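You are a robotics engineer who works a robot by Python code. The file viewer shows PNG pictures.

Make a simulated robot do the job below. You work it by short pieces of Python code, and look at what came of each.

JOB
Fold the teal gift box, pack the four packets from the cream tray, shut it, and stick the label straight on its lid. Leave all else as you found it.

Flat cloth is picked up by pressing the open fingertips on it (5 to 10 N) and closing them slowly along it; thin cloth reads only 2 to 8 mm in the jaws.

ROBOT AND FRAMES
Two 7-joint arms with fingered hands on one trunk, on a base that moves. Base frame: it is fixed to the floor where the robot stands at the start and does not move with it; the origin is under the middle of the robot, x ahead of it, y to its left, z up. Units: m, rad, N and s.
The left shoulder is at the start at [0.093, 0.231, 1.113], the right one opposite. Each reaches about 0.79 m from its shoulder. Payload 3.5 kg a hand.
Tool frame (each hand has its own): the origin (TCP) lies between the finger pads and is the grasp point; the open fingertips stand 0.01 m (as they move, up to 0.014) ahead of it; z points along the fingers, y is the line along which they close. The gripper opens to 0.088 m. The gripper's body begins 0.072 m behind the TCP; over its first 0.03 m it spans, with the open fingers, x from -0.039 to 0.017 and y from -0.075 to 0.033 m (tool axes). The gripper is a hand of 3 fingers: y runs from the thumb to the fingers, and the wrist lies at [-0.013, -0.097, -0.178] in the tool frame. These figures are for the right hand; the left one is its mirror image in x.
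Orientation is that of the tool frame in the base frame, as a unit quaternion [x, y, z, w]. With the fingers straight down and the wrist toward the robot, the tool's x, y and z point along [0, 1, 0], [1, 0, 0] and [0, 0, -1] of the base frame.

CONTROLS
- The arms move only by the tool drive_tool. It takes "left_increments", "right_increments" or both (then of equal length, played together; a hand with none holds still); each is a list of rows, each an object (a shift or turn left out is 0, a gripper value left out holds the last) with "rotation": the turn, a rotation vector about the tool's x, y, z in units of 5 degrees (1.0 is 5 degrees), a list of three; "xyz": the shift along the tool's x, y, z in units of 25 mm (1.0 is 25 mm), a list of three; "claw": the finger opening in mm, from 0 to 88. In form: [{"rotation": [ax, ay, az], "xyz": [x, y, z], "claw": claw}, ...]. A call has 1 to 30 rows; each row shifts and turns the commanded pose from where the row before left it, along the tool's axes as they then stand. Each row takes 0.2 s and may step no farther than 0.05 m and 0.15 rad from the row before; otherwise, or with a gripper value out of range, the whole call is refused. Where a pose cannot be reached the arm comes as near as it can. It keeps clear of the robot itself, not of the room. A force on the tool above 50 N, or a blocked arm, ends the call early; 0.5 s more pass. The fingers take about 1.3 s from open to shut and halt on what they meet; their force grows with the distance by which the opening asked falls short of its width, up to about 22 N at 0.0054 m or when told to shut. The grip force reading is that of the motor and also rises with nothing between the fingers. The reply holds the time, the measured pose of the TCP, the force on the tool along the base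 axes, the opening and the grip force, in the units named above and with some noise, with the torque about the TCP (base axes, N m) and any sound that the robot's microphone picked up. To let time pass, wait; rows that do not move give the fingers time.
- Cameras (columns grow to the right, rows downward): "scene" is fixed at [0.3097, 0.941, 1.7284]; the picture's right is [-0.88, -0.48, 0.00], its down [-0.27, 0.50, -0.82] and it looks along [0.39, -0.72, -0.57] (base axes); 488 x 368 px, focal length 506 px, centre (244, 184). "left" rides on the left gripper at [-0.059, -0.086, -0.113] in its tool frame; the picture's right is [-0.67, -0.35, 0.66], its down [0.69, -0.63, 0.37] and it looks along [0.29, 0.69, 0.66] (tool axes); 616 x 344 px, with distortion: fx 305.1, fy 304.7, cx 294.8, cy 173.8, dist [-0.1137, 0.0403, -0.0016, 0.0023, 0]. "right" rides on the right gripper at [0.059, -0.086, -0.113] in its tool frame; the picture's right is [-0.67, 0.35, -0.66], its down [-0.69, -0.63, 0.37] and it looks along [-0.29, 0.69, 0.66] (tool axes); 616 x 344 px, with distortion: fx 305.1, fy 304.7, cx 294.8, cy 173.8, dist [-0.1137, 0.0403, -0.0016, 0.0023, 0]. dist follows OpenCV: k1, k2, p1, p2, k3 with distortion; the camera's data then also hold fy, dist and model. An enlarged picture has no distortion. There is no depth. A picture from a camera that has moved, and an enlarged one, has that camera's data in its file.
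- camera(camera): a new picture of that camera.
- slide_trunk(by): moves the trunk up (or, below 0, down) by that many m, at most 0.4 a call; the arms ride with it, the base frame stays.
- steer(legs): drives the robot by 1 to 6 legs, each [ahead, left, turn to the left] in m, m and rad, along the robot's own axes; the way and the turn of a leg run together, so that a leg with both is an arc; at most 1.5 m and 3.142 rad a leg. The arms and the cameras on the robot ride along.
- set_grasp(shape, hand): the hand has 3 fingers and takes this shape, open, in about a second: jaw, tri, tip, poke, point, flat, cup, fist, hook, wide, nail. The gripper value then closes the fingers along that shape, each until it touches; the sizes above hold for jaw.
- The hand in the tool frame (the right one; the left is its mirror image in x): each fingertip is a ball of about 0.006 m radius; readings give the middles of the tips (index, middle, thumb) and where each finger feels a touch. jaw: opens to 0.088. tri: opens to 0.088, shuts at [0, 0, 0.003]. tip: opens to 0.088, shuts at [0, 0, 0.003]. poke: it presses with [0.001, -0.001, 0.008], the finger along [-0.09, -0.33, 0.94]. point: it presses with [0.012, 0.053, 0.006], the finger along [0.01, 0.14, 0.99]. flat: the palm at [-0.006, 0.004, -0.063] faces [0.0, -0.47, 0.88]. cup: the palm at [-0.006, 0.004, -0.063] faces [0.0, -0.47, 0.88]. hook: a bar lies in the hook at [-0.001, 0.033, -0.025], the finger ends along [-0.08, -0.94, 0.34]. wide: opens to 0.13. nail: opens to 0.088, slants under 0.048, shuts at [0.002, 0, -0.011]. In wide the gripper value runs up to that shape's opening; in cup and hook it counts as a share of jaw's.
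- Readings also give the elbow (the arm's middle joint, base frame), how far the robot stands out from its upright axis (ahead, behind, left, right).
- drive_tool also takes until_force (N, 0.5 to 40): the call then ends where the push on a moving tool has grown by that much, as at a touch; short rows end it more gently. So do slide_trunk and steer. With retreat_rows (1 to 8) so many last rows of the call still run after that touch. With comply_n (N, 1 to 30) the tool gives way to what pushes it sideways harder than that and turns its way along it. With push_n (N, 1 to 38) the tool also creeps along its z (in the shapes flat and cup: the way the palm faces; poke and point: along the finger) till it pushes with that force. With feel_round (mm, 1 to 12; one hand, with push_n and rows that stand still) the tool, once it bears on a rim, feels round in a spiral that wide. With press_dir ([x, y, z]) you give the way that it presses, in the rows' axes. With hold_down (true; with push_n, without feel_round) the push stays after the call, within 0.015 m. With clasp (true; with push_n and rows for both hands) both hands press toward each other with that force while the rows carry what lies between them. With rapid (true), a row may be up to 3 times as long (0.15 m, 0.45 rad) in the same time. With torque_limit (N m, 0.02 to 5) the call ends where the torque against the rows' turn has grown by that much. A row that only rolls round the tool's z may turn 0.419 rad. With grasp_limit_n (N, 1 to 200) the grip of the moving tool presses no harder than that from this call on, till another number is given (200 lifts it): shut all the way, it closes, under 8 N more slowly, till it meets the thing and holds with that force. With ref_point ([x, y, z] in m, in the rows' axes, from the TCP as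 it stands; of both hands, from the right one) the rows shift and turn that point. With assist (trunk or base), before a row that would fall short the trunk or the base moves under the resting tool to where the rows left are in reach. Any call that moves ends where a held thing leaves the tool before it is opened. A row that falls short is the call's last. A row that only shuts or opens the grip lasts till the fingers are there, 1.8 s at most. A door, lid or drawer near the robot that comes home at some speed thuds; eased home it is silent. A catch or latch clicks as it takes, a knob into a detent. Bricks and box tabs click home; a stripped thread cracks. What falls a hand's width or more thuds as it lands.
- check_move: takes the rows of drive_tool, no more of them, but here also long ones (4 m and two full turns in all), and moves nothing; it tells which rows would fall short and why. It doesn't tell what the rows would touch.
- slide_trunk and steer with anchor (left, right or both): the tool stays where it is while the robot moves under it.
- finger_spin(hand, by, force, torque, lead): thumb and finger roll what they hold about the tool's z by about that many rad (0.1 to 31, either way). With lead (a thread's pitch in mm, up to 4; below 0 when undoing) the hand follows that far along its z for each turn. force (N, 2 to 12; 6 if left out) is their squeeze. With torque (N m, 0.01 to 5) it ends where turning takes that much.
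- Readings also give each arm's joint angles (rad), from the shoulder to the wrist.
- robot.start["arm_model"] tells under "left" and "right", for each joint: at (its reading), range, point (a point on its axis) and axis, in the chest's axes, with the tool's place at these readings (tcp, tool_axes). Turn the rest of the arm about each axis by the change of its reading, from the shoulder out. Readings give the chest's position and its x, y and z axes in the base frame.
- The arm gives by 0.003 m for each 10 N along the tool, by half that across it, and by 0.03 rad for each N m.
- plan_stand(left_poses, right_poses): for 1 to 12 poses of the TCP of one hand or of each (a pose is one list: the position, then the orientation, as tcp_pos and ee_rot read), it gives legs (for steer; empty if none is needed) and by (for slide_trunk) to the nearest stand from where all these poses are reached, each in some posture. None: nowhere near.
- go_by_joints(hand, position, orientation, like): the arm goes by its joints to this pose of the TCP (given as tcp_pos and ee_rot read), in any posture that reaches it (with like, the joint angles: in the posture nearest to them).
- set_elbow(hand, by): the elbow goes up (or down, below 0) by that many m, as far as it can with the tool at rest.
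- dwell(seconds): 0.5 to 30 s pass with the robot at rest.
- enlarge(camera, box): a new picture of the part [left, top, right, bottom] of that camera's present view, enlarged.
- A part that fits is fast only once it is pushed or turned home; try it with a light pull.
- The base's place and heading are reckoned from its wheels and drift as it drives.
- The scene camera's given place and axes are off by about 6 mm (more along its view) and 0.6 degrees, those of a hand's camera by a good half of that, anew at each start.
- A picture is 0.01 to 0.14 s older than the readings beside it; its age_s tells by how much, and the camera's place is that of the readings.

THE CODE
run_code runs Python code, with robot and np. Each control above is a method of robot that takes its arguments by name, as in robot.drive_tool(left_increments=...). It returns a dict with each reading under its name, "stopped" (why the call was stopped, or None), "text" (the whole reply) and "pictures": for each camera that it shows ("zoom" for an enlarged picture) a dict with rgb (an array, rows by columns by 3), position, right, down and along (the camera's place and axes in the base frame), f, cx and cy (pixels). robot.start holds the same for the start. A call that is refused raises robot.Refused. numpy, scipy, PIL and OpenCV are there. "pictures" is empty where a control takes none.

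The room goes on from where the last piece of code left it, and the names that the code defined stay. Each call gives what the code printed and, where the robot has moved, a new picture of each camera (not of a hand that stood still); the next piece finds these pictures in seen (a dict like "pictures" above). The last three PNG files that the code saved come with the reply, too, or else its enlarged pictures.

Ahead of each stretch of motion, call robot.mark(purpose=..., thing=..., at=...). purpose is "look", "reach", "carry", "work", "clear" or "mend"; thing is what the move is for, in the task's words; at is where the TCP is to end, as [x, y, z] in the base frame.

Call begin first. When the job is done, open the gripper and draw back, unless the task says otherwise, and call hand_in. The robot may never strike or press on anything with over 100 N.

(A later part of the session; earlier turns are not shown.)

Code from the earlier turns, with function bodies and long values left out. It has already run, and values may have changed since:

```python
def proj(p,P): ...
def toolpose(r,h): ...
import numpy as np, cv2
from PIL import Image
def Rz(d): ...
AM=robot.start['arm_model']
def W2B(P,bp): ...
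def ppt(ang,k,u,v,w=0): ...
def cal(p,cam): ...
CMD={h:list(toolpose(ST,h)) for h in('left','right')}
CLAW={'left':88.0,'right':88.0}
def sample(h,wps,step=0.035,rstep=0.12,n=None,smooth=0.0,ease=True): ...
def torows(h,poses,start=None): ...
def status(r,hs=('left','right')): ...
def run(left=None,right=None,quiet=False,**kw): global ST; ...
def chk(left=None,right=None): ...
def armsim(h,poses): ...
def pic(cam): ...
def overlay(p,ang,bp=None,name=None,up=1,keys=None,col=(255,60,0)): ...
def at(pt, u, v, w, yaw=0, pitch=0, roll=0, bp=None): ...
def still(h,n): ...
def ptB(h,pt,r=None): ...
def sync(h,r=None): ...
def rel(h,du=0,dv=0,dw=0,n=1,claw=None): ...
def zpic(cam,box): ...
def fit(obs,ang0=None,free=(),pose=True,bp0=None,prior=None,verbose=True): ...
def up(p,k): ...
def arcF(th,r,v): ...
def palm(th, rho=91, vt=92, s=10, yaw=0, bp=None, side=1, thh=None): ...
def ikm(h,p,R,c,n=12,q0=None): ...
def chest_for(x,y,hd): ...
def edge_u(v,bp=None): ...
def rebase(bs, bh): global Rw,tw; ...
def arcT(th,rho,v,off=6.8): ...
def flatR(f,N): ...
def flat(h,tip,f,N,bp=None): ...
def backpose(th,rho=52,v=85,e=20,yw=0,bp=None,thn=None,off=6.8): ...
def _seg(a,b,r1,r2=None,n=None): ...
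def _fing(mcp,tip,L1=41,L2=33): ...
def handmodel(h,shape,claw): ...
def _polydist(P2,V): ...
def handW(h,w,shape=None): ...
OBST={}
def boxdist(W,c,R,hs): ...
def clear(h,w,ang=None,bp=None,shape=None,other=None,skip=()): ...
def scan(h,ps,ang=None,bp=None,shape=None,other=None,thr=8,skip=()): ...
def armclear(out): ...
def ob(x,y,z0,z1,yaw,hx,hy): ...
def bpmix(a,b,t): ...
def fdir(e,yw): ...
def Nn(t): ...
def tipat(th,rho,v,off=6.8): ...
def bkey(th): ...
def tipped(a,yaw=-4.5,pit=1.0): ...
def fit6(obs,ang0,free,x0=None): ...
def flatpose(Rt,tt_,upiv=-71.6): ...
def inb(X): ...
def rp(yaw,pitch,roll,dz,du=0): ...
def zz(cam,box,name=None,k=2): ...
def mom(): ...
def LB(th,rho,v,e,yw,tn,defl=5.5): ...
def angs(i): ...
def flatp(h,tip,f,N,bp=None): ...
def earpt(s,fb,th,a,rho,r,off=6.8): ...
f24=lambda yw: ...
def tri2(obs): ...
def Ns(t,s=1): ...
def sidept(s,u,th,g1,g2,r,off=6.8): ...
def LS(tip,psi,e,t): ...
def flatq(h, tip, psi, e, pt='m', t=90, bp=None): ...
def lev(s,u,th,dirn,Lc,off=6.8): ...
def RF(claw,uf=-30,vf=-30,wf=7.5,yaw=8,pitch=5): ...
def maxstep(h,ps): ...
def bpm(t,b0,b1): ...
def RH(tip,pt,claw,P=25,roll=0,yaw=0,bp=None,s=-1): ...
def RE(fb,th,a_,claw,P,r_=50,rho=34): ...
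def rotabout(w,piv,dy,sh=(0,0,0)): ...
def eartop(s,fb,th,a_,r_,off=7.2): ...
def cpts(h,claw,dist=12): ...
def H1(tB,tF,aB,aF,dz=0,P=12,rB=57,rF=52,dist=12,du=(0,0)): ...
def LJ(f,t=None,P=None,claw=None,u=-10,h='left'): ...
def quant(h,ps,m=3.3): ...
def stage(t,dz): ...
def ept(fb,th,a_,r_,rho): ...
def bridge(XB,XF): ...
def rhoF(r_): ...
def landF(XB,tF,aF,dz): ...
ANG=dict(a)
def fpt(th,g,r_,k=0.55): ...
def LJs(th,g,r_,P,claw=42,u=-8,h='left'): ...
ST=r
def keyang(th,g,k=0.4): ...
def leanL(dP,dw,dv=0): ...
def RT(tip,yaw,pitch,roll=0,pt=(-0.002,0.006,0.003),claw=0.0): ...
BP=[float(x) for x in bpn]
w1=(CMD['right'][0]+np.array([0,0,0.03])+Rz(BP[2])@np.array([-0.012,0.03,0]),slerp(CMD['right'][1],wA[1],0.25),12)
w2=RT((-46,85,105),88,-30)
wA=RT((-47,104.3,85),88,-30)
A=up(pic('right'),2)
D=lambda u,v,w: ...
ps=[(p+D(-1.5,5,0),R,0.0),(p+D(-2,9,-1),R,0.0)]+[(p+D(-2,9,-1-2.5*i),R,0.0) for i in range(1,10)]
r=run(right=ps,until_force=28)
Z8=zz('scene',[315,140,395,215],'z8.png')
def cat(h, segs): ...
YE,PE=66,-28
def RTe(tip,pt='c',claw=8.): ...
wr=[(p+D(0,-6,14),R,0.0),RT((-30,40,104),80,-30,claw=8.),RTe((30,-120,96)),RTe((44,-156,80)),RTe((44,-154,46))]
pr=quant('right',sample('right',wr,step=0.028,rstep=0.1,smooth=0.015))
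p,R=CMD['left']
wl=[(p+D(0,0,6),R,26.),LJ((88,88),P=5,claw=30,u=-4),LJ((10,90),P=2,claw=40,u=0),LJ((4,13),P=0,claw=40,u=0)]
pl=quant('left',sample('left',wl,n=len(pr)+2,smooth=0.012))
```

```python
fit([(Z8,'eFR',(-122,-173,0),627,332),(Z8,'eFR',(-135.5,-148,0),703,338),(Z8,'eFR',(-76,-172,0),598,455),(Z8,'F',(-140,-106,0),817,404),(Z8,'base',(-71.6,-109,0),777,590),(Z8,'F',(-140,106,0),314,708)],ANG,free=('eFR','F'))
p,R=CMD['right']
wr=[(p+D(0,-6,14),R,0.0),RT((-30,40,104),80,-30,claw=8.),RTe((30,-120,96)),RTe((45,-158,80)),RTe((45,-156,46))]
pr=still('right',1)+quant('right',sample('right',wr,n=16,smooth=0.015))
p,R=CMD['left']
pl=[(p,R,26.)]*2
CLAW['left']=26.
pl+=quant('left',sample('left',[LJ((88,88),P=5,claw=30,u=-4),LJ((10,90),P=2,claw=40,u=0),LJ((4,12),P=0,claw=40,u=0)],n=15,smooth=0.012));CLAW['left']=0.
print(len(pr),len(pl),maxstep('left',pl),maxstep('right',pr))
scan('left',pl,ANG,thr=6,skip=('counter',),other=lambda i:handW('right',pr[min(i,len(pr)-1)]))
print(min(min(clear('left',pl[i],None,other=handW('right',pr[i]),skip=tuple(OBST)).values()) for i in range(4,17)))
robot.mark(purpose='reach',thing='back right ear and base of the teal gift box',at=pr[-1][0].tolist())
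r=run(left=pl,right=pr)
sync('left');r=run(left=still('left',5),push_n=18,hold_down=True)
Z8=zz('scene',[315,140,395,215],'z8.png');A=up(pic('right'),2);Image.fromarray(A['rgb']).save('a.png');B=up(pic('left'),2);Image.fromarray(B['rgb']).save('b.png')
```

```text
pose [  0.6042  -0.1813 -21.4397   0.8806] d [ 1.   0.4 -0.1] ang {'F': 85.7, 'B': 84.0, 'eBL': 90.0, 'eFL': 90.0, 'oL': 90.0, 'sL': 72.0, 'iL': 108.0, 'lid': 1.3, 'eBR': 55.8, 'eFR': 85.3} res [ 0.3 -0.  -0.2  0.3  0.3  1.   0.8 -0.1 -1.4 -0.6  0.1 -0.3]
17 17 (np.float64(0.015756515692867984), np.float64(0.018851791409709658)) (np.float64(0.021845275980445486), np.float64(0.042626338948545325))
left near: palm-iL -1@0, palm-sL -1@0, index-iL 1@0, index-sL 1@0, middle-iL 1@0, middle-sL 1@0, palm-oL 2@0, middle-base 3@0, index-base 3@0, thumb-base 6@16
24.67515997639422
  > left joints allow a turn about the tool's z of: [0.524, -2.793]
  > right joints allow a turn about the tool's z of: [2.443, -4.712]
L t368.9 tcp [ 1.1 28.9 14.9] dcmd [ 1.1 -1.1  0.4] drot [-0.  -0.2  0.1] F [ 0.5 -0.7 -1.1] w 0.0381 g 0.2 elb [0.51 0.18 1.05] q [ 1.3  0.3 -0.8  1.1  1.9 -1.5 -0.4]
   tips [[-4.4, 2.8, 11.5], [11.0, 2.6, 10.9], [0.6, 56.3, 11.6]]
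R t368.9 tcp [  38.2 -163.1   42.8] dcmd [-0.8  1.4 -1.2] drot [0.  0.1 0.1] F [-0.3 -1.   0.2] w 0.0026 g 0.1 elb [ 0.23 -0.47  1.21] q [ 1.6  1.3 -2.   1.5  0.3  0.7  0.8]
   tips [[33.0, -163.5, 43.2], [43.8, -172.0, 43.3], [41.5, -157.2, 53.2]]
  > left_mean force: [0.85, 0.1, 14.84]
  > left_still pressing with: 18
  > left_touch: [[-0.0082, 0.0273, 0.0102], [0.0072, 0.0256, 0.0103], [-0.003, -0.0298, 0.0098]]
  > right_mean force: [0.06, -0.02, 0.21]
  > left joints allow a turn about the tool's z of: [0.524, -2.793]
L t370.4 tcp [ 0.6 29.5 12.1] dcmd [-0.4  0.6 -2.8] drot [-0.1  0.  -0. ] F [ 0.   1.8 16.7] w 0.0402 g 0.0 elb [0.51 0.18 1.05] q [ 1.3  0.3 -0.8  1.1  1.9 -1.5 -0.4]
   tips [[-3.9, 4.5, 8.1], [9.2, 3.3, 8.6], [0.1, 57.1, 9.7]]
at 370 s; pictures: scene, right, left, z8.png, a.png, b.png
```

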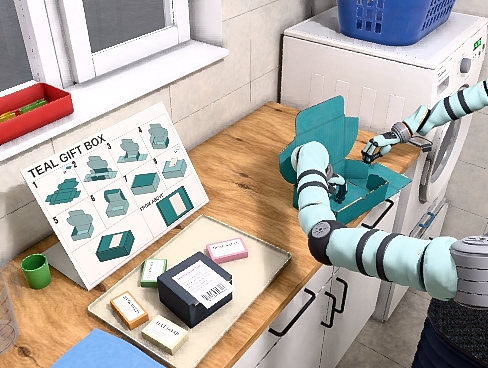

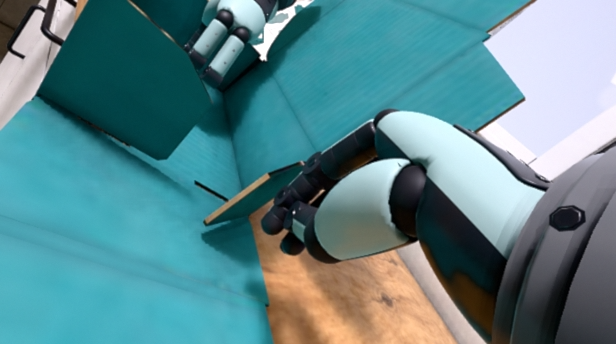

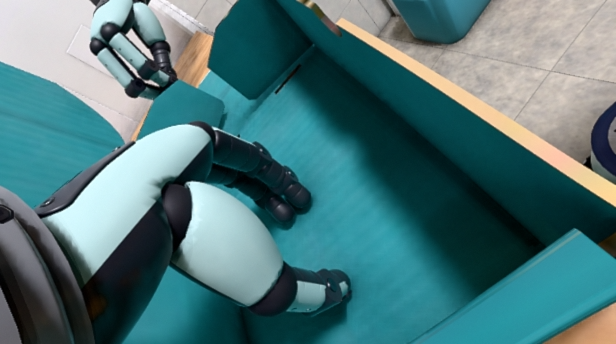

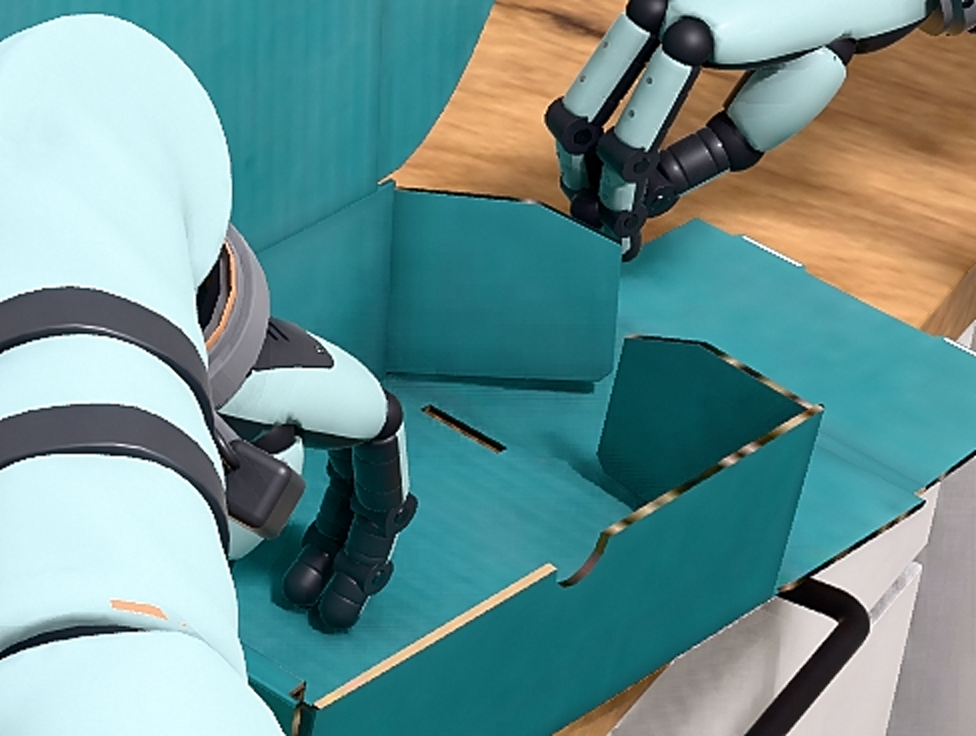

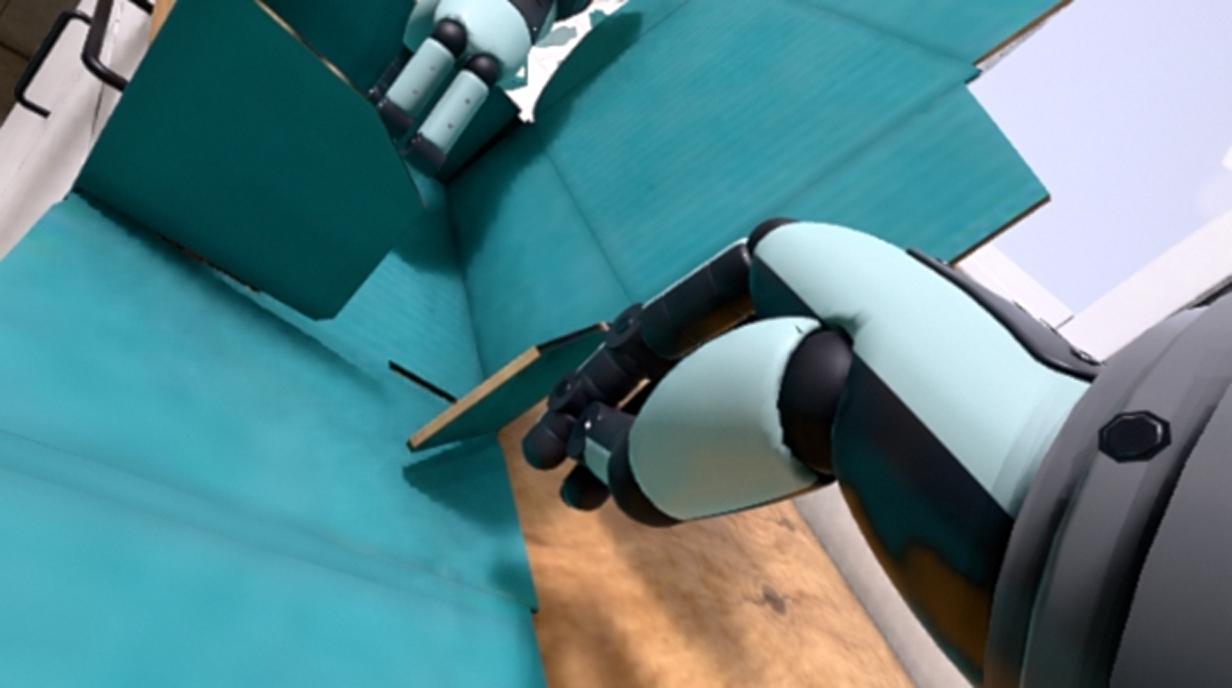

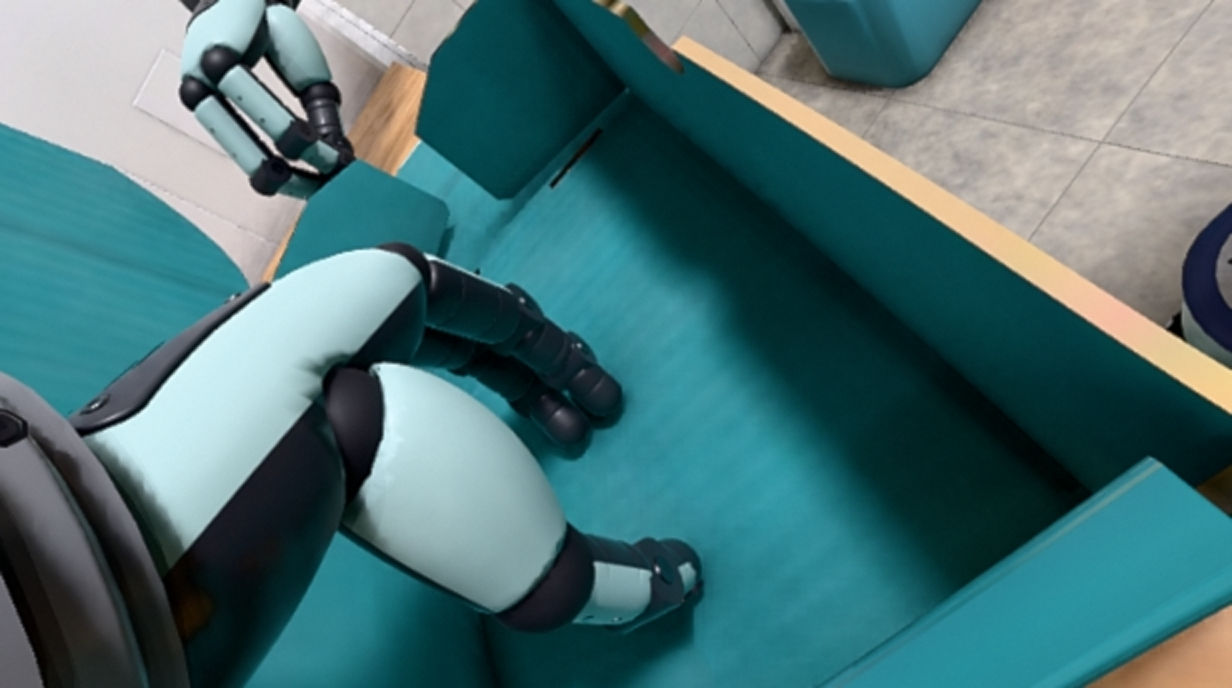

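```python
obs=[(Z8,'F',(-140,-106,0),820,406),(Z8,'F',(-140,106,0),316,708),(Z8,'base',(38,-102.3,0),464,428),(Z8,'base',(-71.6,-109,0),780,592),(Z8,'B',(140.2,-97.2,0),381,183),
(Z8,'iR',(66,-250,0),696,218),(Z8,'eBR',(135.5,-148,0),532,202),(Z8,'eBR',(122,-173,0),620,241),(Z8,'eFR',(-122,-173,0),627,337),(Z8,'eFR',(-135.5,-148,0),706,343),
(A,'base',(-71.6,-109,0),72,192),(A,'base',(38,-102.3,0),423,382),(A,'eBR',(135.5,-148,0),539,348),(A,'eBR',(76,-172,0),410,446),(A,'oR',(73,-177.4,0),538,610),(A,'lid',(253,-157,0),1049,198),
(B,'base',(-38,-102.3,0),577,158),(B,'eFR',(-122,-173,0),418,133)]
bpn,an=fit(obs,ANG,free=('F','B','eBR','eFR','lid'))
BP=[float(x) for x in bpn];ANG.update({k:float(v) for k,v in an.items()})
print('edge',edge_u(-240))
sync('right')
LW=handW('left',[*toolpose(ST,'left'),40])
CL=28.
we=[RTe(earpt(-1,1,84,a_,44,r_,off),pt,CL) for a_,pt,r_,off in [(56,'i',52,13),(75,'i',52,9),(95,'i',50,9),(112,'m',46,11),(130,'m',48,10),(148,'m',50,9)]]
for w,a_ in zip(we,(56,75,95,112,130,148)):
    print(a_,W2B(w[0],BP).round(),end=' ');scan('right',[w],dict(ANG,eBR=a_),thr=10,skip=('counter',),other=LW)
def RK(tip,yaw,P,claw=42.,roll=0): return RT(tip,yaw,-P,roll,(-0.002,0.006+claw/2000,0.0025),claw)
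for yaw,P in [(50,75),(60,75),(70,75),(60,65),(40,70)]:
    w=RK((-47,-238,-19),yaw,P);print(yaw,P,end=' ');scan('right',[w],ANG,thr=20);o=armsim('right',sample('right',[RK((-60,-270,60),yaw,50),w]));armclear(o)
```

```text
pose [  0.6028  -0.1802 -21.3938   0.8806] d [-0.5  1.6 -0.1] ang {'F': 86.3, 'B': 87.6, 'eBL': 90.0, 'eFL': 90.0, 'oL': 90.0, 'sL': 72.0, 'iL': 108.0, 'lid': -5.4, 'eBR': 51.0, 'eFR': 85.6} res [ 0.5 -0.1  0.2  0.4 -0.6  1.7 -1.1 -0.3  0.6  3.9 -1.1  2.2  4.   2.4  2.1  4.3  0.6 -0.2 -0.7 -0.2 -0.2  2.2  0.4  1.5 15.7 -6.7 -2.4  2.6  0.   0.   1.3
 -0.   1.9  2.1  0.1  0.5]
edge -19.86880449956481
56 [  37. -165.   40.] right near: index-eBR 5@0
75 [  25. -147.   42.] right near: index-eBR 0@0, middle-eBR 8@0
95 [  23. -130.   42.] right near: index-eBR -1@0, middle-eBR 3@0
112 [  14. -112.   42.] right near: middle-eBR -1@0, index-eBR 1@0
130 [ 17. -96.  42.] right near: middle-eBR -2@0, index-eBR 4@0, thumb-eFR 9@0
148 [ 26. -82.  41.] right near: middle-eBR -3@0, index-eBR 7@0
50 75 right near: index-iR -6@0, middle-iR -5@0, middle-counter 15@0
right max err 0.000 end q [ 0.6  1.1 -1.4  1.2  0.5  1.7 -0.2] elbow [ 0.14 -0.46  1.03] dryer 0.150
  arm clearance {}
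60 75 right near: index-iR -6@0, middle-iR -5@0, middle-counter 15@0
right max err 0.000 end q [ 0.7  1.1 -1.5  1.   0.2  1.9 -0.1] elbow [ 0.16 -0.46  1.02] dryer 0.145
  arm clearance {}
70 75 right near: index-iR -6@0, middle-iR -5@0, middle-counter 14@0
right max err 0.000 end q [ 0.8  0.9 -1.5  0.8 -0.   2.1 -0.1] elbow [ 0.19 -0.44  1.  ] dryer 0.134
  arm clearance {'dryer': (58, 2)}
60 65 right near: middle-iR -7@0, index-iR -6@0, middle-counter 15@0
right max err 0.000 end q [ 0.8  1.2 -1.6  1.2  0.3  1.6 -0. ] elbow [ 0.15 -0.48  1.06] dryer 0.145
  arm clearance {}
40 70 right near: index-iR -7@0, middle-iR -6@0, middle-counter 16@0
right max err 0.000 end q [ 0.6  1.2 -1.4  1.5  0.7  1.5 -0.4] elbow [ 0.12 -0.48  1.05] dryer 0.153
  arm clearance {}
at 370 s; pictures: none, as the robot has not moved
```

```python
obs=[o for o in obs if o[1]!='oR']
bpn,an=fit(obs,ANG,free=('F','B','eBR','eFR','lid'))
BP=[float(x) for x in bpn];ANG.update({k:float(v) for k,v in an.items()})
Zf=zz('scene',[332,175,357,208],'z8.png');Bf=zz('left',[190,110,330,230],'b.png')
p,R=toolpose(ST,'left')
im=Zf['rgb'].copy()
for y in range(10,61,10):
    q=proj(Zf,np.array([p+R@np.array([-0.013,y/1000,z/1000]) for z in range(-70,11,10)]));cv2.polylines(im,[q.round().astype(np.int32)],False,(255,255,0),1)
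    cv2.putText(im,str(y),tuple(q[0].round().astype(int).tolist()),0,0.5,(255,0,0),1)
for z in range(-70,11,10):
    q=proj(Zf,np.array([p+R@np.array([-0.013,y/1000,z/1000]) for y in range(10,61,10)]));cv2.polylines(im,[q.round().astype(np.int32)],False,(255,255,0),1)
    cv2.putText(im,str(z),tuple(q[-1].round().astype(int).tolist()),0,0.5,(255,0,0),1)
Image.fromarray(im).save('z8.png');print(ST['left_fingertips'])
```

```text
pose [  0.6028  -0.1802 -21.3937   0.8806] d [-0.  0.  0.] ang {'F': 86.3, 'B': 87.6, 'eBL': 90.0, 'eFL': 90.0, 'oL': 90.0, 'sL': 72.0, 'iL': 108.0, 'lid': -5.4, 'eBR': 51.0, 'eFR': 85.6} res [ 0.5 -0.1  0.2  0.4 -0.6  1.7 -1.1 -0.3  0.6  3.9 -1.1  2.2  4.   2.4  2.1  4.3  0.6 -0.2 -0.7 -0.2 -0.2  2.2  0.4  1.5 15.7 -6.7 -2.4  2.6  1.3 -0.   1.9
  2.1  0.1  0.5]
[[-0.0046, 0.025, 0.004], [0.0085, 0.0262, 0.0035], [-0.0005, -0.0276, 0.0023]]
at 370 s; pictures: b.png, z8.png
```

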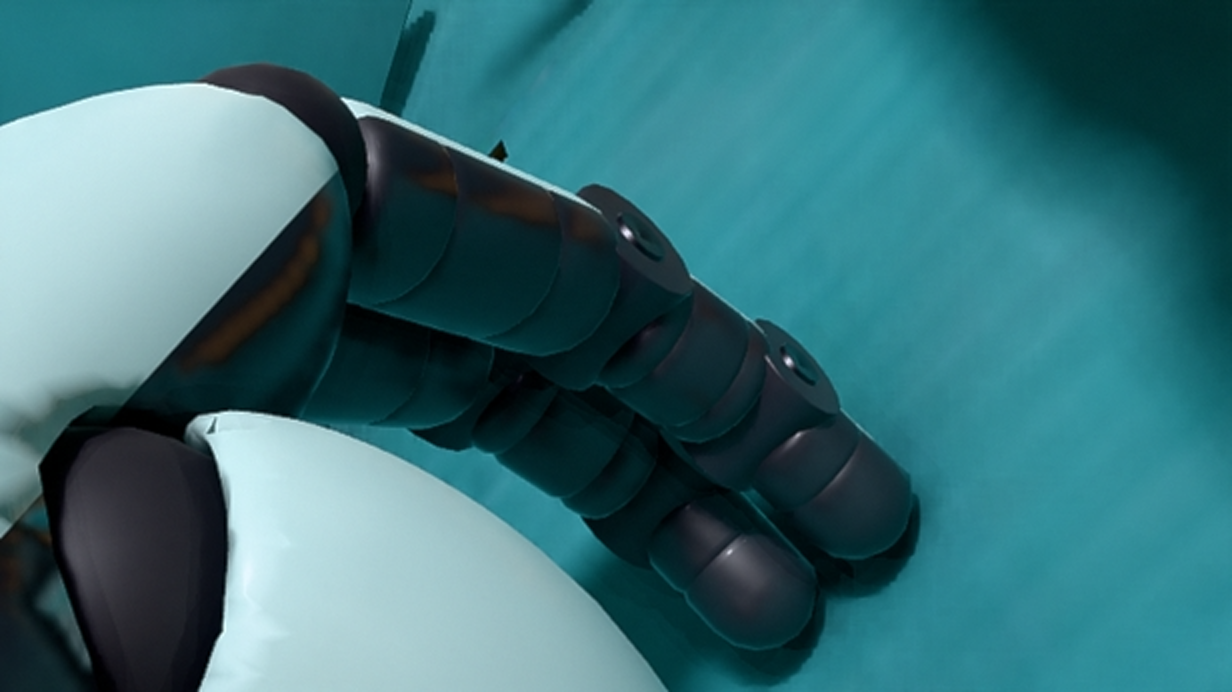

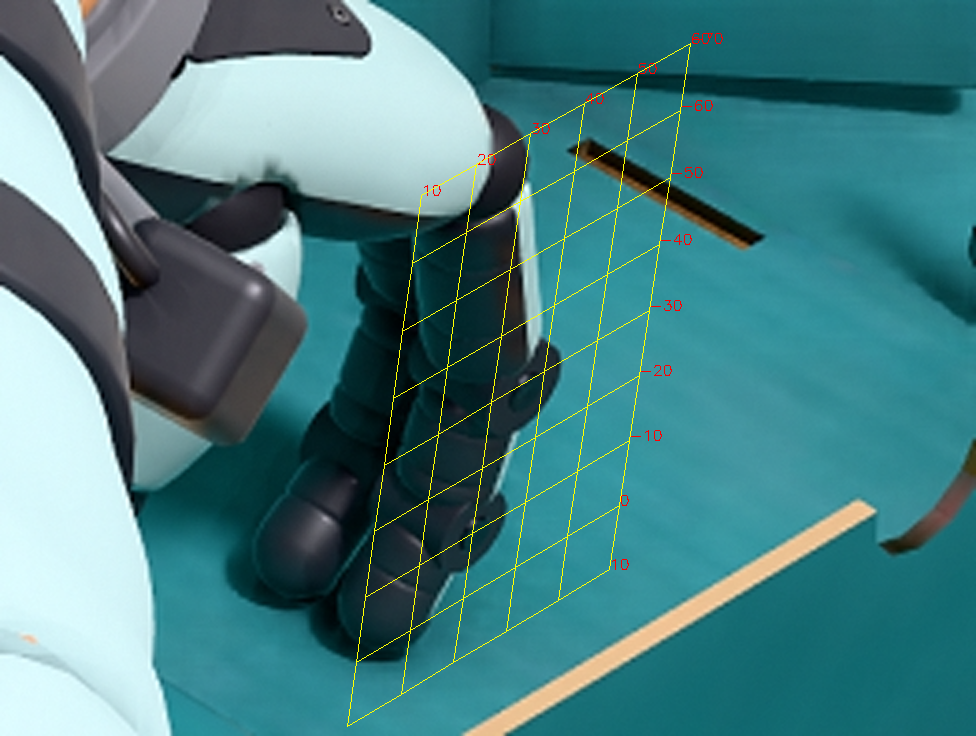

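```python
obs=[(o[0],o[1],(122,-173,0),539,348) if (o[0] is A and o[3]==539) else o for o in obs]
bpn,an=fit(obs,dict(ANG,B=84,lid=0),free=('F','B','eBR','eFR','lid'))
BP=[float(x) for x in bpn];ANG.update({k:float(v) for k,v in an.items()})
print(np.round(AM['right']['range'],2).tolist())
we=[RTe(earpt(-1,1,85,a_,44,r_,off),pt,CL) for a_,pt,r_,off in [(54,'i',52,13),(75,'i',52,9),(95,'i',50,9),(112,'m',46,11),(130,'m',48,10),(148,'m',50,9)]]
pe=sample('right',we,step=0.014,rstep=0.1,smooth=0.01)
pe=[(w[0],w[1],CL) for w in pe]
e=we[-1]
wt=[(e[0]+D(-5,-3,50),e[1],CL),RK((-25,-190,100),62,36,42.),RK((-58,-274,45),57,55),RK((-60,-276,-20),56,75),RK((-47,-238,-22),56,75)]
pt_=cat('right',[(we,dict(step=0.014,rstep=0.1,smooth=0.01)),(wt,dict(step=0.025,rstep=0.1,smooth=0.016))])[len(pe):]
cl0=CLAW['right'];CLAW['right']=CL;pt_=quant('right',pt_);CLAW['right']=cl0
print(len(pe),len(pt_))
scan('right',pt_,lambda i:dict(ANG,eBR=148 if i<2 else 85),thr=14,other=LW)
o=armsim('right',pe+pt_);armclear(o);chk(right=pe+pt_)
```

```text
pose [  0.6025  -0.1806 -21.4903   0.8806] d [-0.3 -0.4 -0.1] ang {'F': 86.5, 'B': 83.7, 'eBL': 90.0, 'eFL': 90.0, 'oL': 90.0, 'sL': 72.0, 'iL': 108.0, 'lid': 0.9, 'eBR': 52.2, 'eFR': 85.9} res [ 0.8 -0.3  0.2  0.1  0.   1.6 -0.7 -0.3 -2.4  2.3 -0.3  2.2  1.4 -0.7  0.3  0.6  0.7 -0.  -0.6 -0.1 -0.6  2.2  0.2  1.8  0.5  0.2 -0.7 -0.   1.9 -0.1  2.
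  1.7  0.3  0.6]
[[-1.15, 2.97], [-0.4, 2.57], [-2.57, 2.57], [0.03, 2.51], [-2.86, 2.86], [-2.86, 2.86], [-3.0, 3.0]]
9 18
right near: index-iR -6@17, middle-iR -4@17, middle-eBR 6@0, thumb-eFR 12@0
right max err 0.000 end q [ 0.6  1.1 -1.3  1.1  0.3  1.7 -0.1] elbow [ 0.14 -0.46  1.01] dryer 0.152
  arm clearance {}
27 rows; every row is in reach
right fingertips at the last pose, as now bent (base frame): [[0.46, -0.386, 0.832], [0.465, -0.4, 0.829], [0.462, -0.392, 0.845]]
at 370 s; pictures: scene
```

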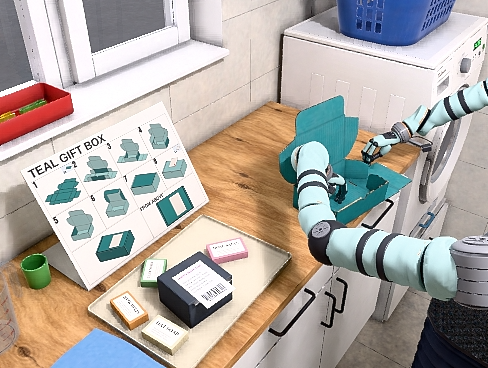

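```python
wt=wt[:3]+[RK((-59,-272,-24),56,75)]
pt_=cat('right',[(we,dict(step=0.014,rstep=0.1,smooth=0.01)),(wt,dict(step=0.025,rstep=0.1,smooth=0.016))])[len(pe):]
robot.mark(purpose='work',thing='back right ear of the teal gift box',at=e[0].tolist())
r=run(right=pe);print(ST['right_fingertips'])
Ze=zz('scene',[315,140,395,215],'z7.png')
if not r['stopped']:
    pt_=quant('right',pt_)
    robot.mark(purpose='reach',thing='right side panel of the teal gift box',at=wt[-1][0].tolist())
    r=run(right=pt_)
Z8=zz('scene',[330,140,420,225],'z8.png');A=up(pic('right'),2);Image.fromarray(A['rgb']).save('a.png')
```

```text
> left_still pressing with: 18
  > left_touch: [[-0.0094, 0.0298, 0.0105], [0.0067, 0.0234, 0.0098], [-0.0029, -0.0311, 0.0097]]
  > right_touch: [[0.0025, 0.026, 0.0042], -, -]
  > right joints allow a turn about the tool's z of: [2.269, -4.712]
R t373.5 tcp [ 26.7 -81.1  39.4] dcmd [ 1.2  0.8 -0.7] drot [-0.   0.1  0.4] F [-0.3 -0.4  0.4] w 0.0347 g 0.3 elb [ 0.26 -0.45  1.2 ] q [ 1.6  1.2 -1.9  1.6  0.4  0.5  0.8]
   tips [[30.0, -62.1, 45.3], [47.1, -56.5, 49.7], [20.0, -97.7, 28.3]]
[[0.0046, 0.0193, 0.0035], [-0.0089, 0.032, 0.0052], [-0.0005, -0.021, 0.0014]]
  > left_still pressing with: 18
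  > left_touch: [[-0.008, 0.0255, 0.0091], [0.0071, 0.025, 0.0097], [-0.0034, -0.0306, 0.0099]]
  > right joints allow a turn about the tool's z of: [4.014, -6.283]
R t377.5 tcp [ -65.6 -280.   -49.2] dcmd [ 0.3 -1.3  0.2] drot [-0.2 -0.1  0.1] F [ 0.4 -0.7 -0.7] w 0.0406 g 0.1 elb [ 0.16 -0.46  1.03] q [ 0.7  1.1 -1.7  1.   0.3  2.  -0.3]
   tips [[-64.5, -269.7, -24.5], [-52.6, -275.9, -23.6], [-68.1, -284.7, -76.1]]
at 377 s; pictures: scene, right, z7.png, z8.png, a.png
```

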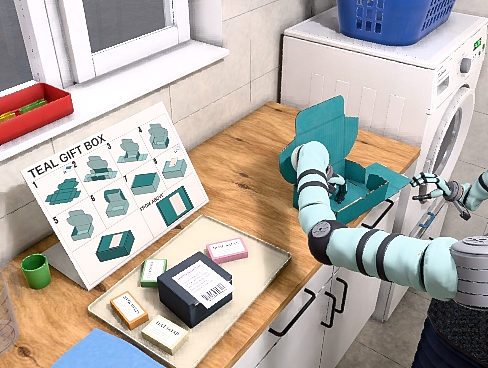

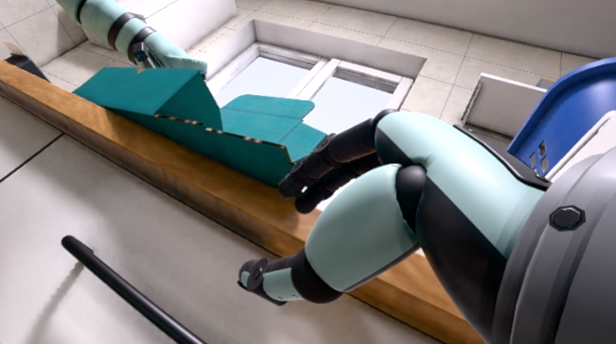

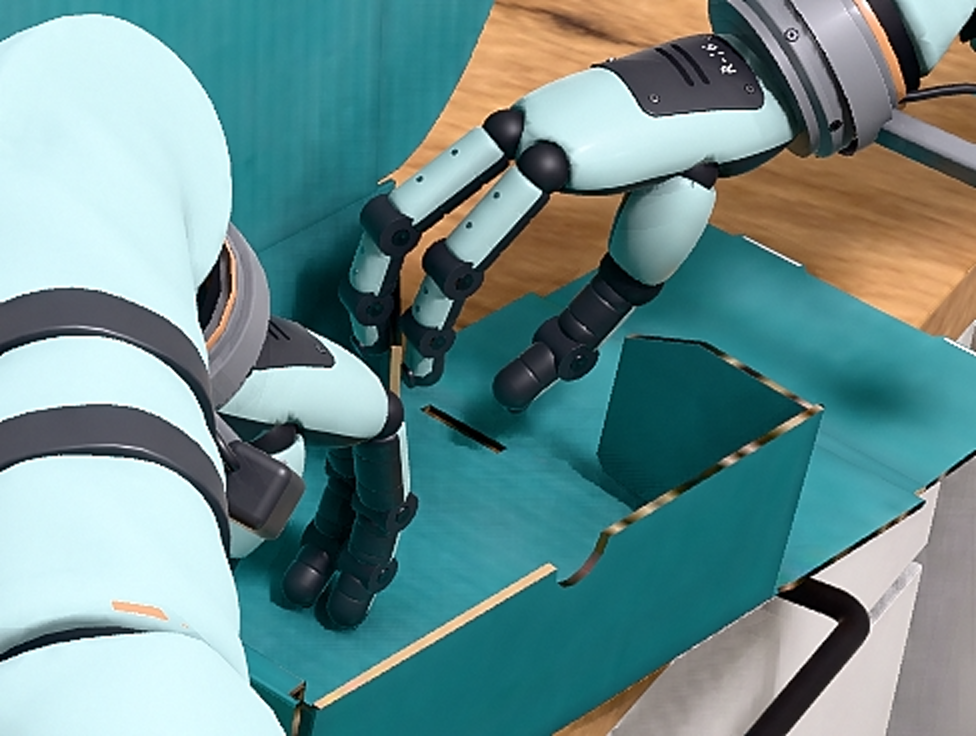

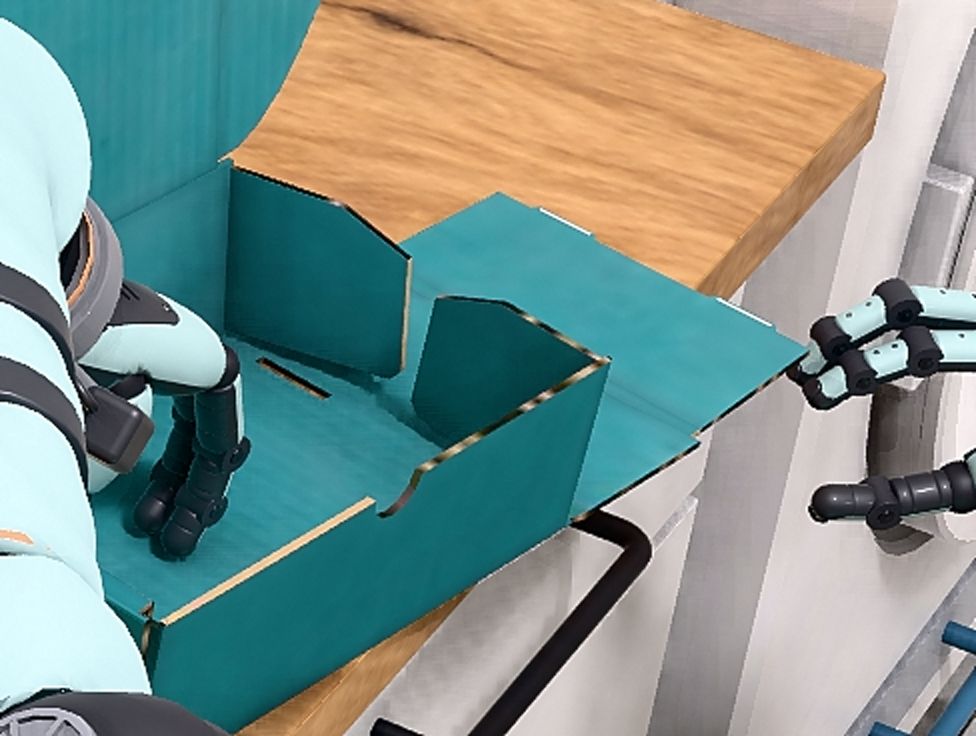

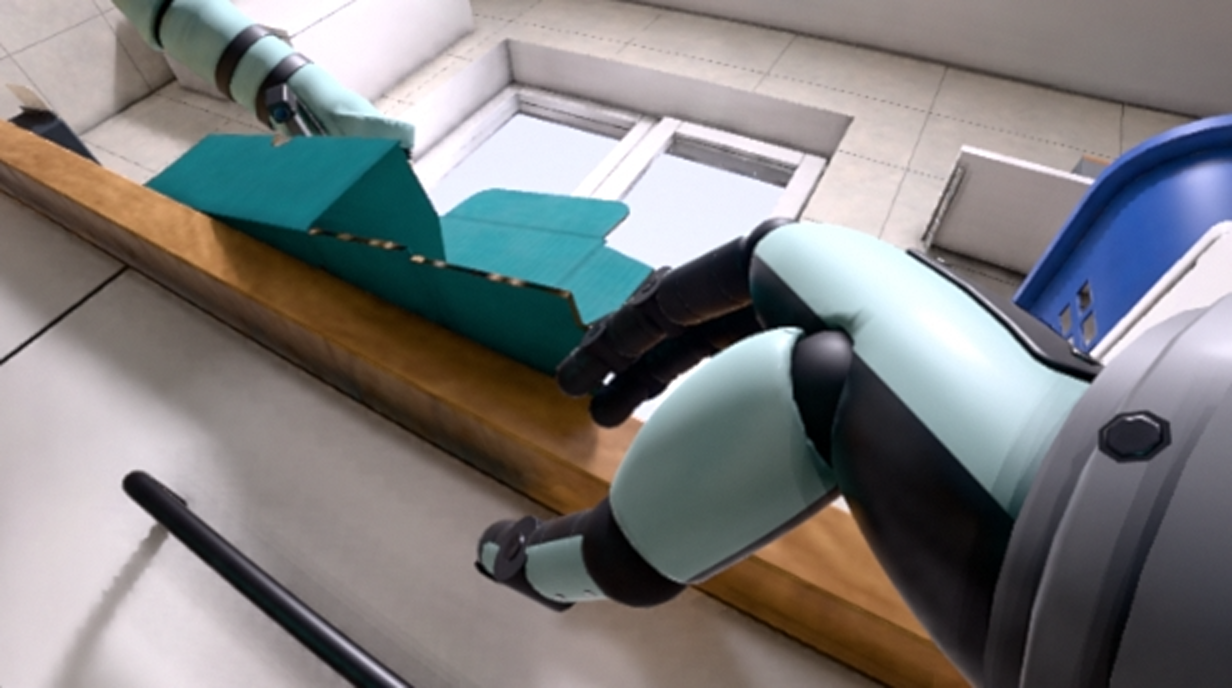

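```python
obs=[(Z8,'eBR',(135.5,-148,0),345,204),(Z8,'eBR',(122,-173,0),410,260),(Z8,'eBR',(76,-172,0),403,370),(Z8,'F',(-140,-106,0),607,360),(Z8,'iR',(-66,-250,0),808,351),(Z8,'iR',(66,-250,0),498,193),(Z8,'eFR',(-122,-173,0),440,298),(Z8,'F',(-140,106,0),164,624),
(A,'iR',(-66,-250,0),569,294),(A,'base',(-71.6,-109,0),308,230),(A,'F',(-140,-106,0),399,140),(A,'base',(-71.6,109,0),145,186)]
bpn,an=fit(obs,ANG,free=('F','eBR','eFR','oR'))
X,res=tri2([(Z8,808,351),(A,569,294)]);print(W2B(X,BP).round(1),res)
ANG.update(eBR=float(an['eBR']),eFR=float(an['eFR']))
def arcR(phi,u,rad=128): return (u,-109-rad*np.cos(np.radians(phi)),rad*np.sin(np.radians(phi)))
def RJ(f,P,u,yaw=90,claw=42.): return RK((u,-f[0],f[1]),yaw,P,claw)
K=[(RK((-47,-238,-24),56,75),(0,0)),(RK(arcR(3,-46),58,72),(11,3)),(RK(arcR(20,-45),62,66),(26,6)),(RK(arcR(40,-43),68,58),(43,8)),(RK(arcR(60,-41),74,50),(61,8)),(RK(arcR(78,-40),80,44),(78,8)),
(RJ(fpt(91,10,52),40,-39,84),(91,10)),(RJ(fpt(91,32,49),37,-38,88),(91,32)),(RJ(fpt(91,55,43),34,-37),(91,55)),(RJ(fpt(91,74,38),30,-36),(91,74))]
for w,(th,g) in K:
    H=handW('right',w);print(th,g,W2B(H['index'][0][-1],BP).round(),W2B(H['thumb'][0][-1],BP).round(),end=' ')
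    scan('right',[w],dict(ANG,oR=th,sR=.6*g,iR=.4*g,eBR=max(80,th),eFR=max(86,th)),thr=9,other=LW)
ps=sample('right',[k[0] for k in K],step=0.013,rstep=0.08,smooth=0.012);print(len(ps))
o=armsim('right',ps);armclear(o);chk(right=ps)
```

```text
pose [  0.6034  -0.1807 -21.7018   0.8806] d [ 0.9 -0.1 -0.2] ang {'F': 85.8, 'B': 83.7, 'eBL': 90.0, 'eFL': 90.0, 'oL': 90.0, 'sL': 72.0, 'iL': 108.0, 'lid': 0.9, 'eBR': 77.6, 'eFR': 86.0, 'oR': 0.4} res [-0.8 -1.2  0.  -1.9 -0.9  1.2  0.8 -0.5  0.4  0.9 -0.   1.  -0.3 -0.7 -0.9  0.2  1.2 -1.3  1.8 -0.7  2.5 -1.6 -7.5  4.7]
[ -65.2 -249.1    0.8] [-0.6  0.9  1.  -0.5]
0 0 [ -53. -234.  -24.] [ -57. -249.  -77.] right near: index-iR -5@0, middle-iR -2@0
11 3 [ -52. -233.    7.] [ -57. -250.  -45.] right near: index-iR -5@0, middle-iR -1@0
26 6 [ -51. -226.   44.] [ -57. -248.   -6.] right near: index-iR -0@0, middle-iR 3@0
43 8 [ -49. -204.   82.] [ -56. -233.   36.] right near: index-iR 1@0, middle-iR 4@0
61 8 [ -48. -171.  111.] [ -53. -206.   69.] right near: index-iR 0@0, middle-iR 3@0
78 8 [ -47. -134.  125.] [ -49. -174.   88.] right near: index-iR -0@0, middle-iR 2@0
91 10 [ -46. -103.  127.] [ -45. -145.   93.] right near: index-iR -1@0, middle-iR 0@0
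91 32 [-45. -84. 120.] [ -42. -128.   87.] right near: middle-iR -0@0, index-iR -0@0
91 55 [-44. -72. 104.] [ -39. -118.   74.] right near: middle-iR -0@0, index-iR 0@0, thumb-sR 5@0, thumb-oR 5@0, thumb-iR 7@0, thumb-eFR 8@0
91 74 [-43. -68.  90.] [ -38. -116.   63.] right near: middle-iR -0@0, index-iR 0@0, thumb-oR 1@0, thumb-sR 3@0, thumb-eFR 4@0
25
right max err 0.000 end q [ 1.4  1.3 -1.6  1.6 -0.3  0.9  1.1] elbow [ 0.23 -0.47  1.18] dryer 0.160
  arm clearance {}
25 rows; every row is in reach
right fingertips at the last pose, as now bent (base frame): [[0.538, -0.229, 0.969], [0.551, -0.233, 0.97], [0.526, -0.274, 0.944]]
at 377 s; pictures: scene
```

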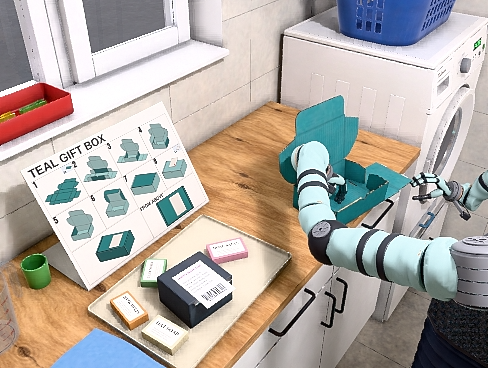

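```python
ps=sample('right',[k[0] for k in K[:8]],step=0.012,rstep=0.08,smooth=0.008);print(len(ps))
robot.mark(purpose='work',thing='right side wall of the teal gift box',at=K[7][0][0].tolist())
r=run(right=ps+[ps[-1]]*2)
Z8=zz('scene',[320,125,410,215],'z8.png');A=up(pic('right'),2);Image.fromarray(A['rgb']).save('a.png');B=up(pic('left'),2);Image.fromarray(B['rgb']).save('b.png')
```

```text
25
  > left_mean force: [-0.57, -1.08, 18.15]
  > left_still pressing with: 18
  > left_touch: [[-0.0081, 0.0277, 0.0101], -, [-0.0023, -0.0307, 0.0106]]
  > right_mean force: [-1.25, -1.86, 0.29]
  > right_touch: [[0.008, 0.0278, 0.0098], -, -]
  > right joints allow a turn about the tool's z of: [1.047, -6.283]
R t383.4 tcp [ -41.  -107.9  104.3] dcmd [-0.2 -0.3 -1.1] drot [-0.  -0.2  0.3] F [-0.4 -2.1  0.2] w 0.0418 g 0.1 elb [ 0.23 -0.47  1.23] q [ 1.7  1.3 -2.   1.6  0.1  1.   0.7]
   tips [[-45.0, -85.3, 118.1], [-31.7, -84.0, 117.9], [-41.4, -128.3, 85.9]]
at 383 s; pictures: scene, right, z8.png, a.png, b.png
```

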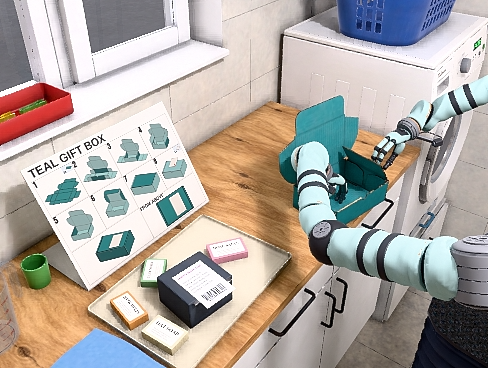

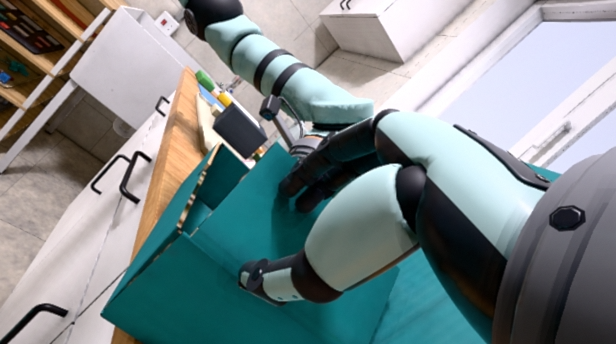

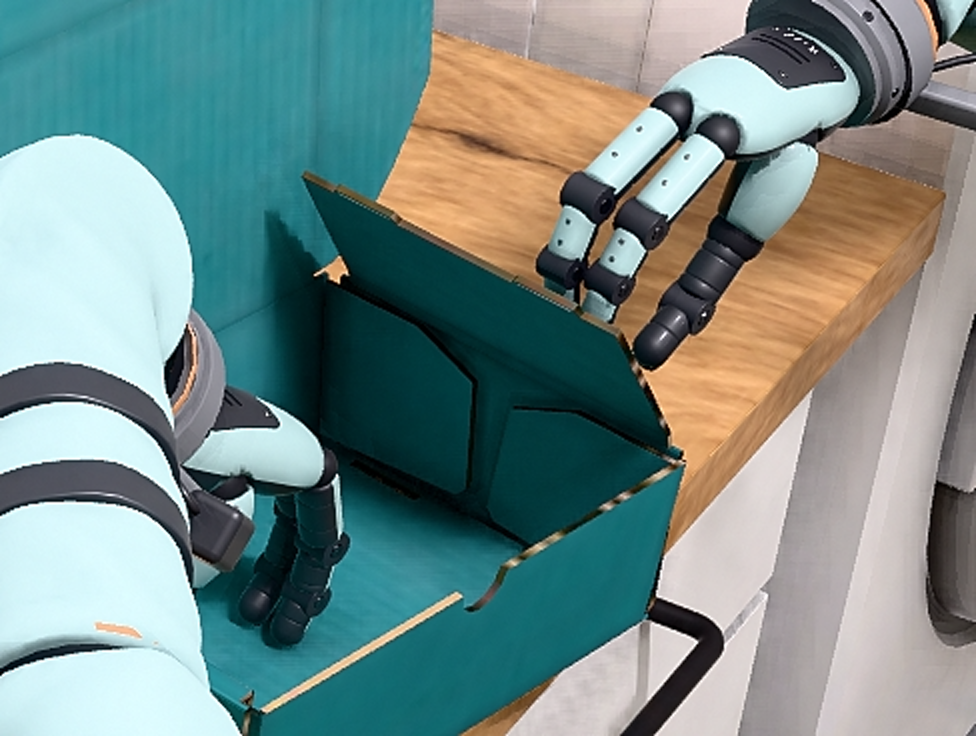

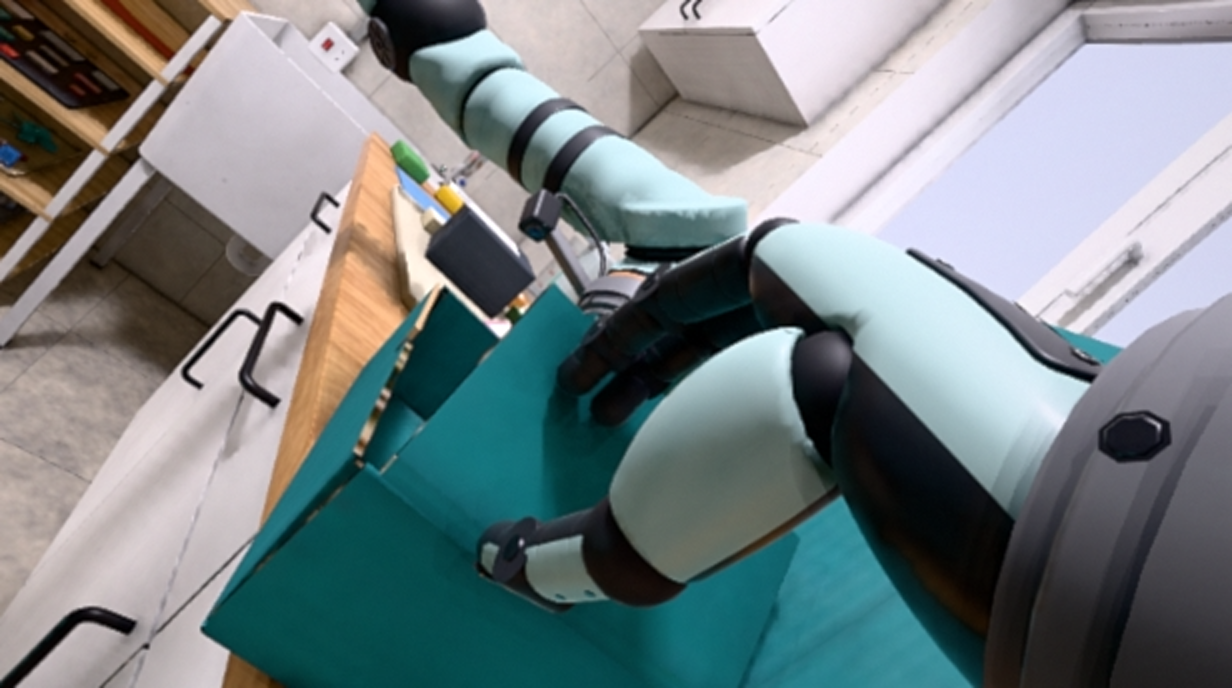

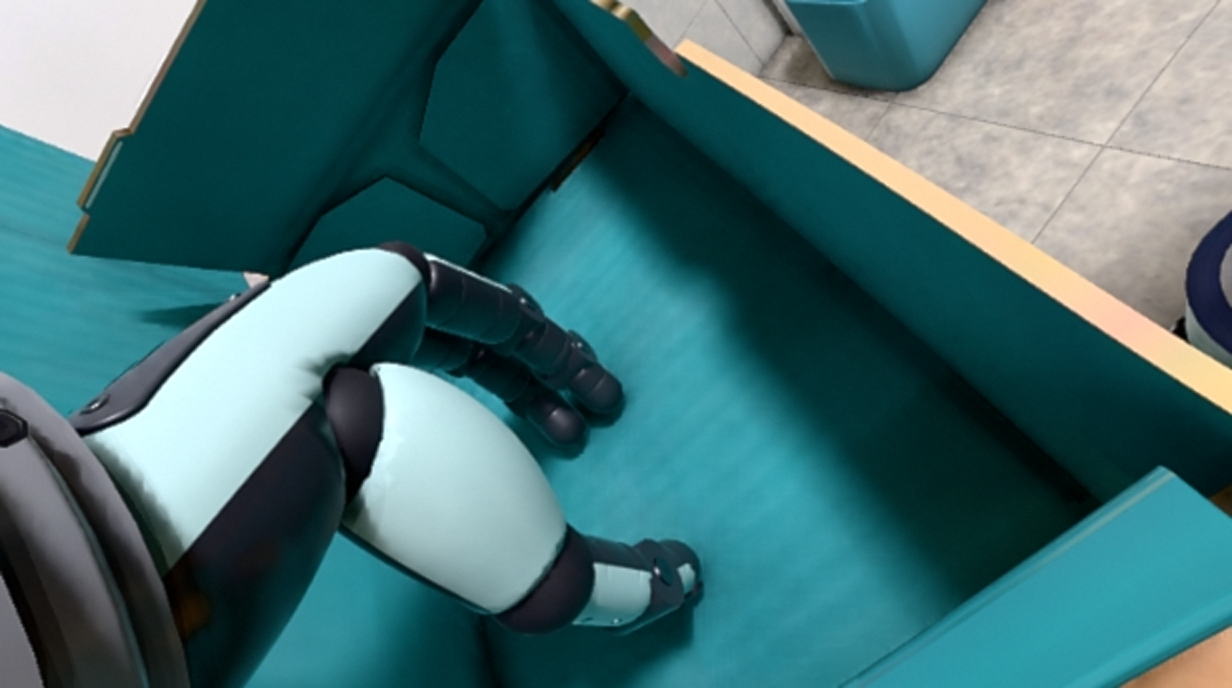

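```python
obs=[(Z8,'iR',(66,-250,0),305,175),(Z8,'iR',(-66,-250,0),620,328),(Z8,'F',(-140,-106,0),682,464),(Z8,'eBR',(122,-173,0),474,382),(Z8,'eBR',(135.5,-148,0),420,322),(Z8,'eFR',(-122,-173,0),513,408),(Z8,'eFR',(-135.5,-148,0),578,411),(Z8,'F',(-140,106,0),263,711),
(A,'base',(-71.6,-109,0),203,629),(A,'iR',(-66,-250,0),553,283),(A,'oR',(-73,-177.4,0),367,463),(A,'iR',(66,-250,0),797,533),
(B,'iR',(66,-250,0),71,250),(B,'eBR',(122,-173,0),485,228),(B,'eBR',(135.5,-148,0),385,177),(B,'eFR',(-122,-173,0),421,143)]
bpn,an=fit(obs,dict(ANG,oR=91,sR=18,iR=12,eBR=92,eFR=90),free=('F','B','eBR','eFR','oR','sR','iR'))
for k,pt in(('eBR',(135.5,-148)),('eFR',(-135.5,-148)),('oR',(0,-177.4))): print(k,ppt(an,k,*pt).round(1))
```

```text
pose [  0.6029  -0.1834 -22.1088   0.8806] d [ 0.4 -2.8 -0.6] ang {'F': 85.9, 'B': 95.3, 'eBL': 90.0, 'eFL': 90.0, 'oL': 90.0, 'sL': 72.0, 'iL': 108.0, 'lid': 0.9, 'eBR': 100.5, 'eFR': 93.3, 'oR': 92.4, 'sR': 30.0, 'iR': 0.5} res [  0.4  -1.2  -0.5   1.3   2.3  -1.7  -0.7  17.4   5.   13.8  -0.1   0.2   0.9  -0.   -0.3  -1.   -0.4  -0.2  -0.2  -0.7  -0.4  -0.8   0.6   1.4  -0.1   1.
 -18.5 -12.8  -9.7  12.4  -0.5   0.9]
eBR [ 24.2 -98.   59.7]
eFR [ -34.  -103.2   66.7]
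oR [   0.  -106.2   68.3]
at 383 s; pictures: none, as the robot has not moved
```

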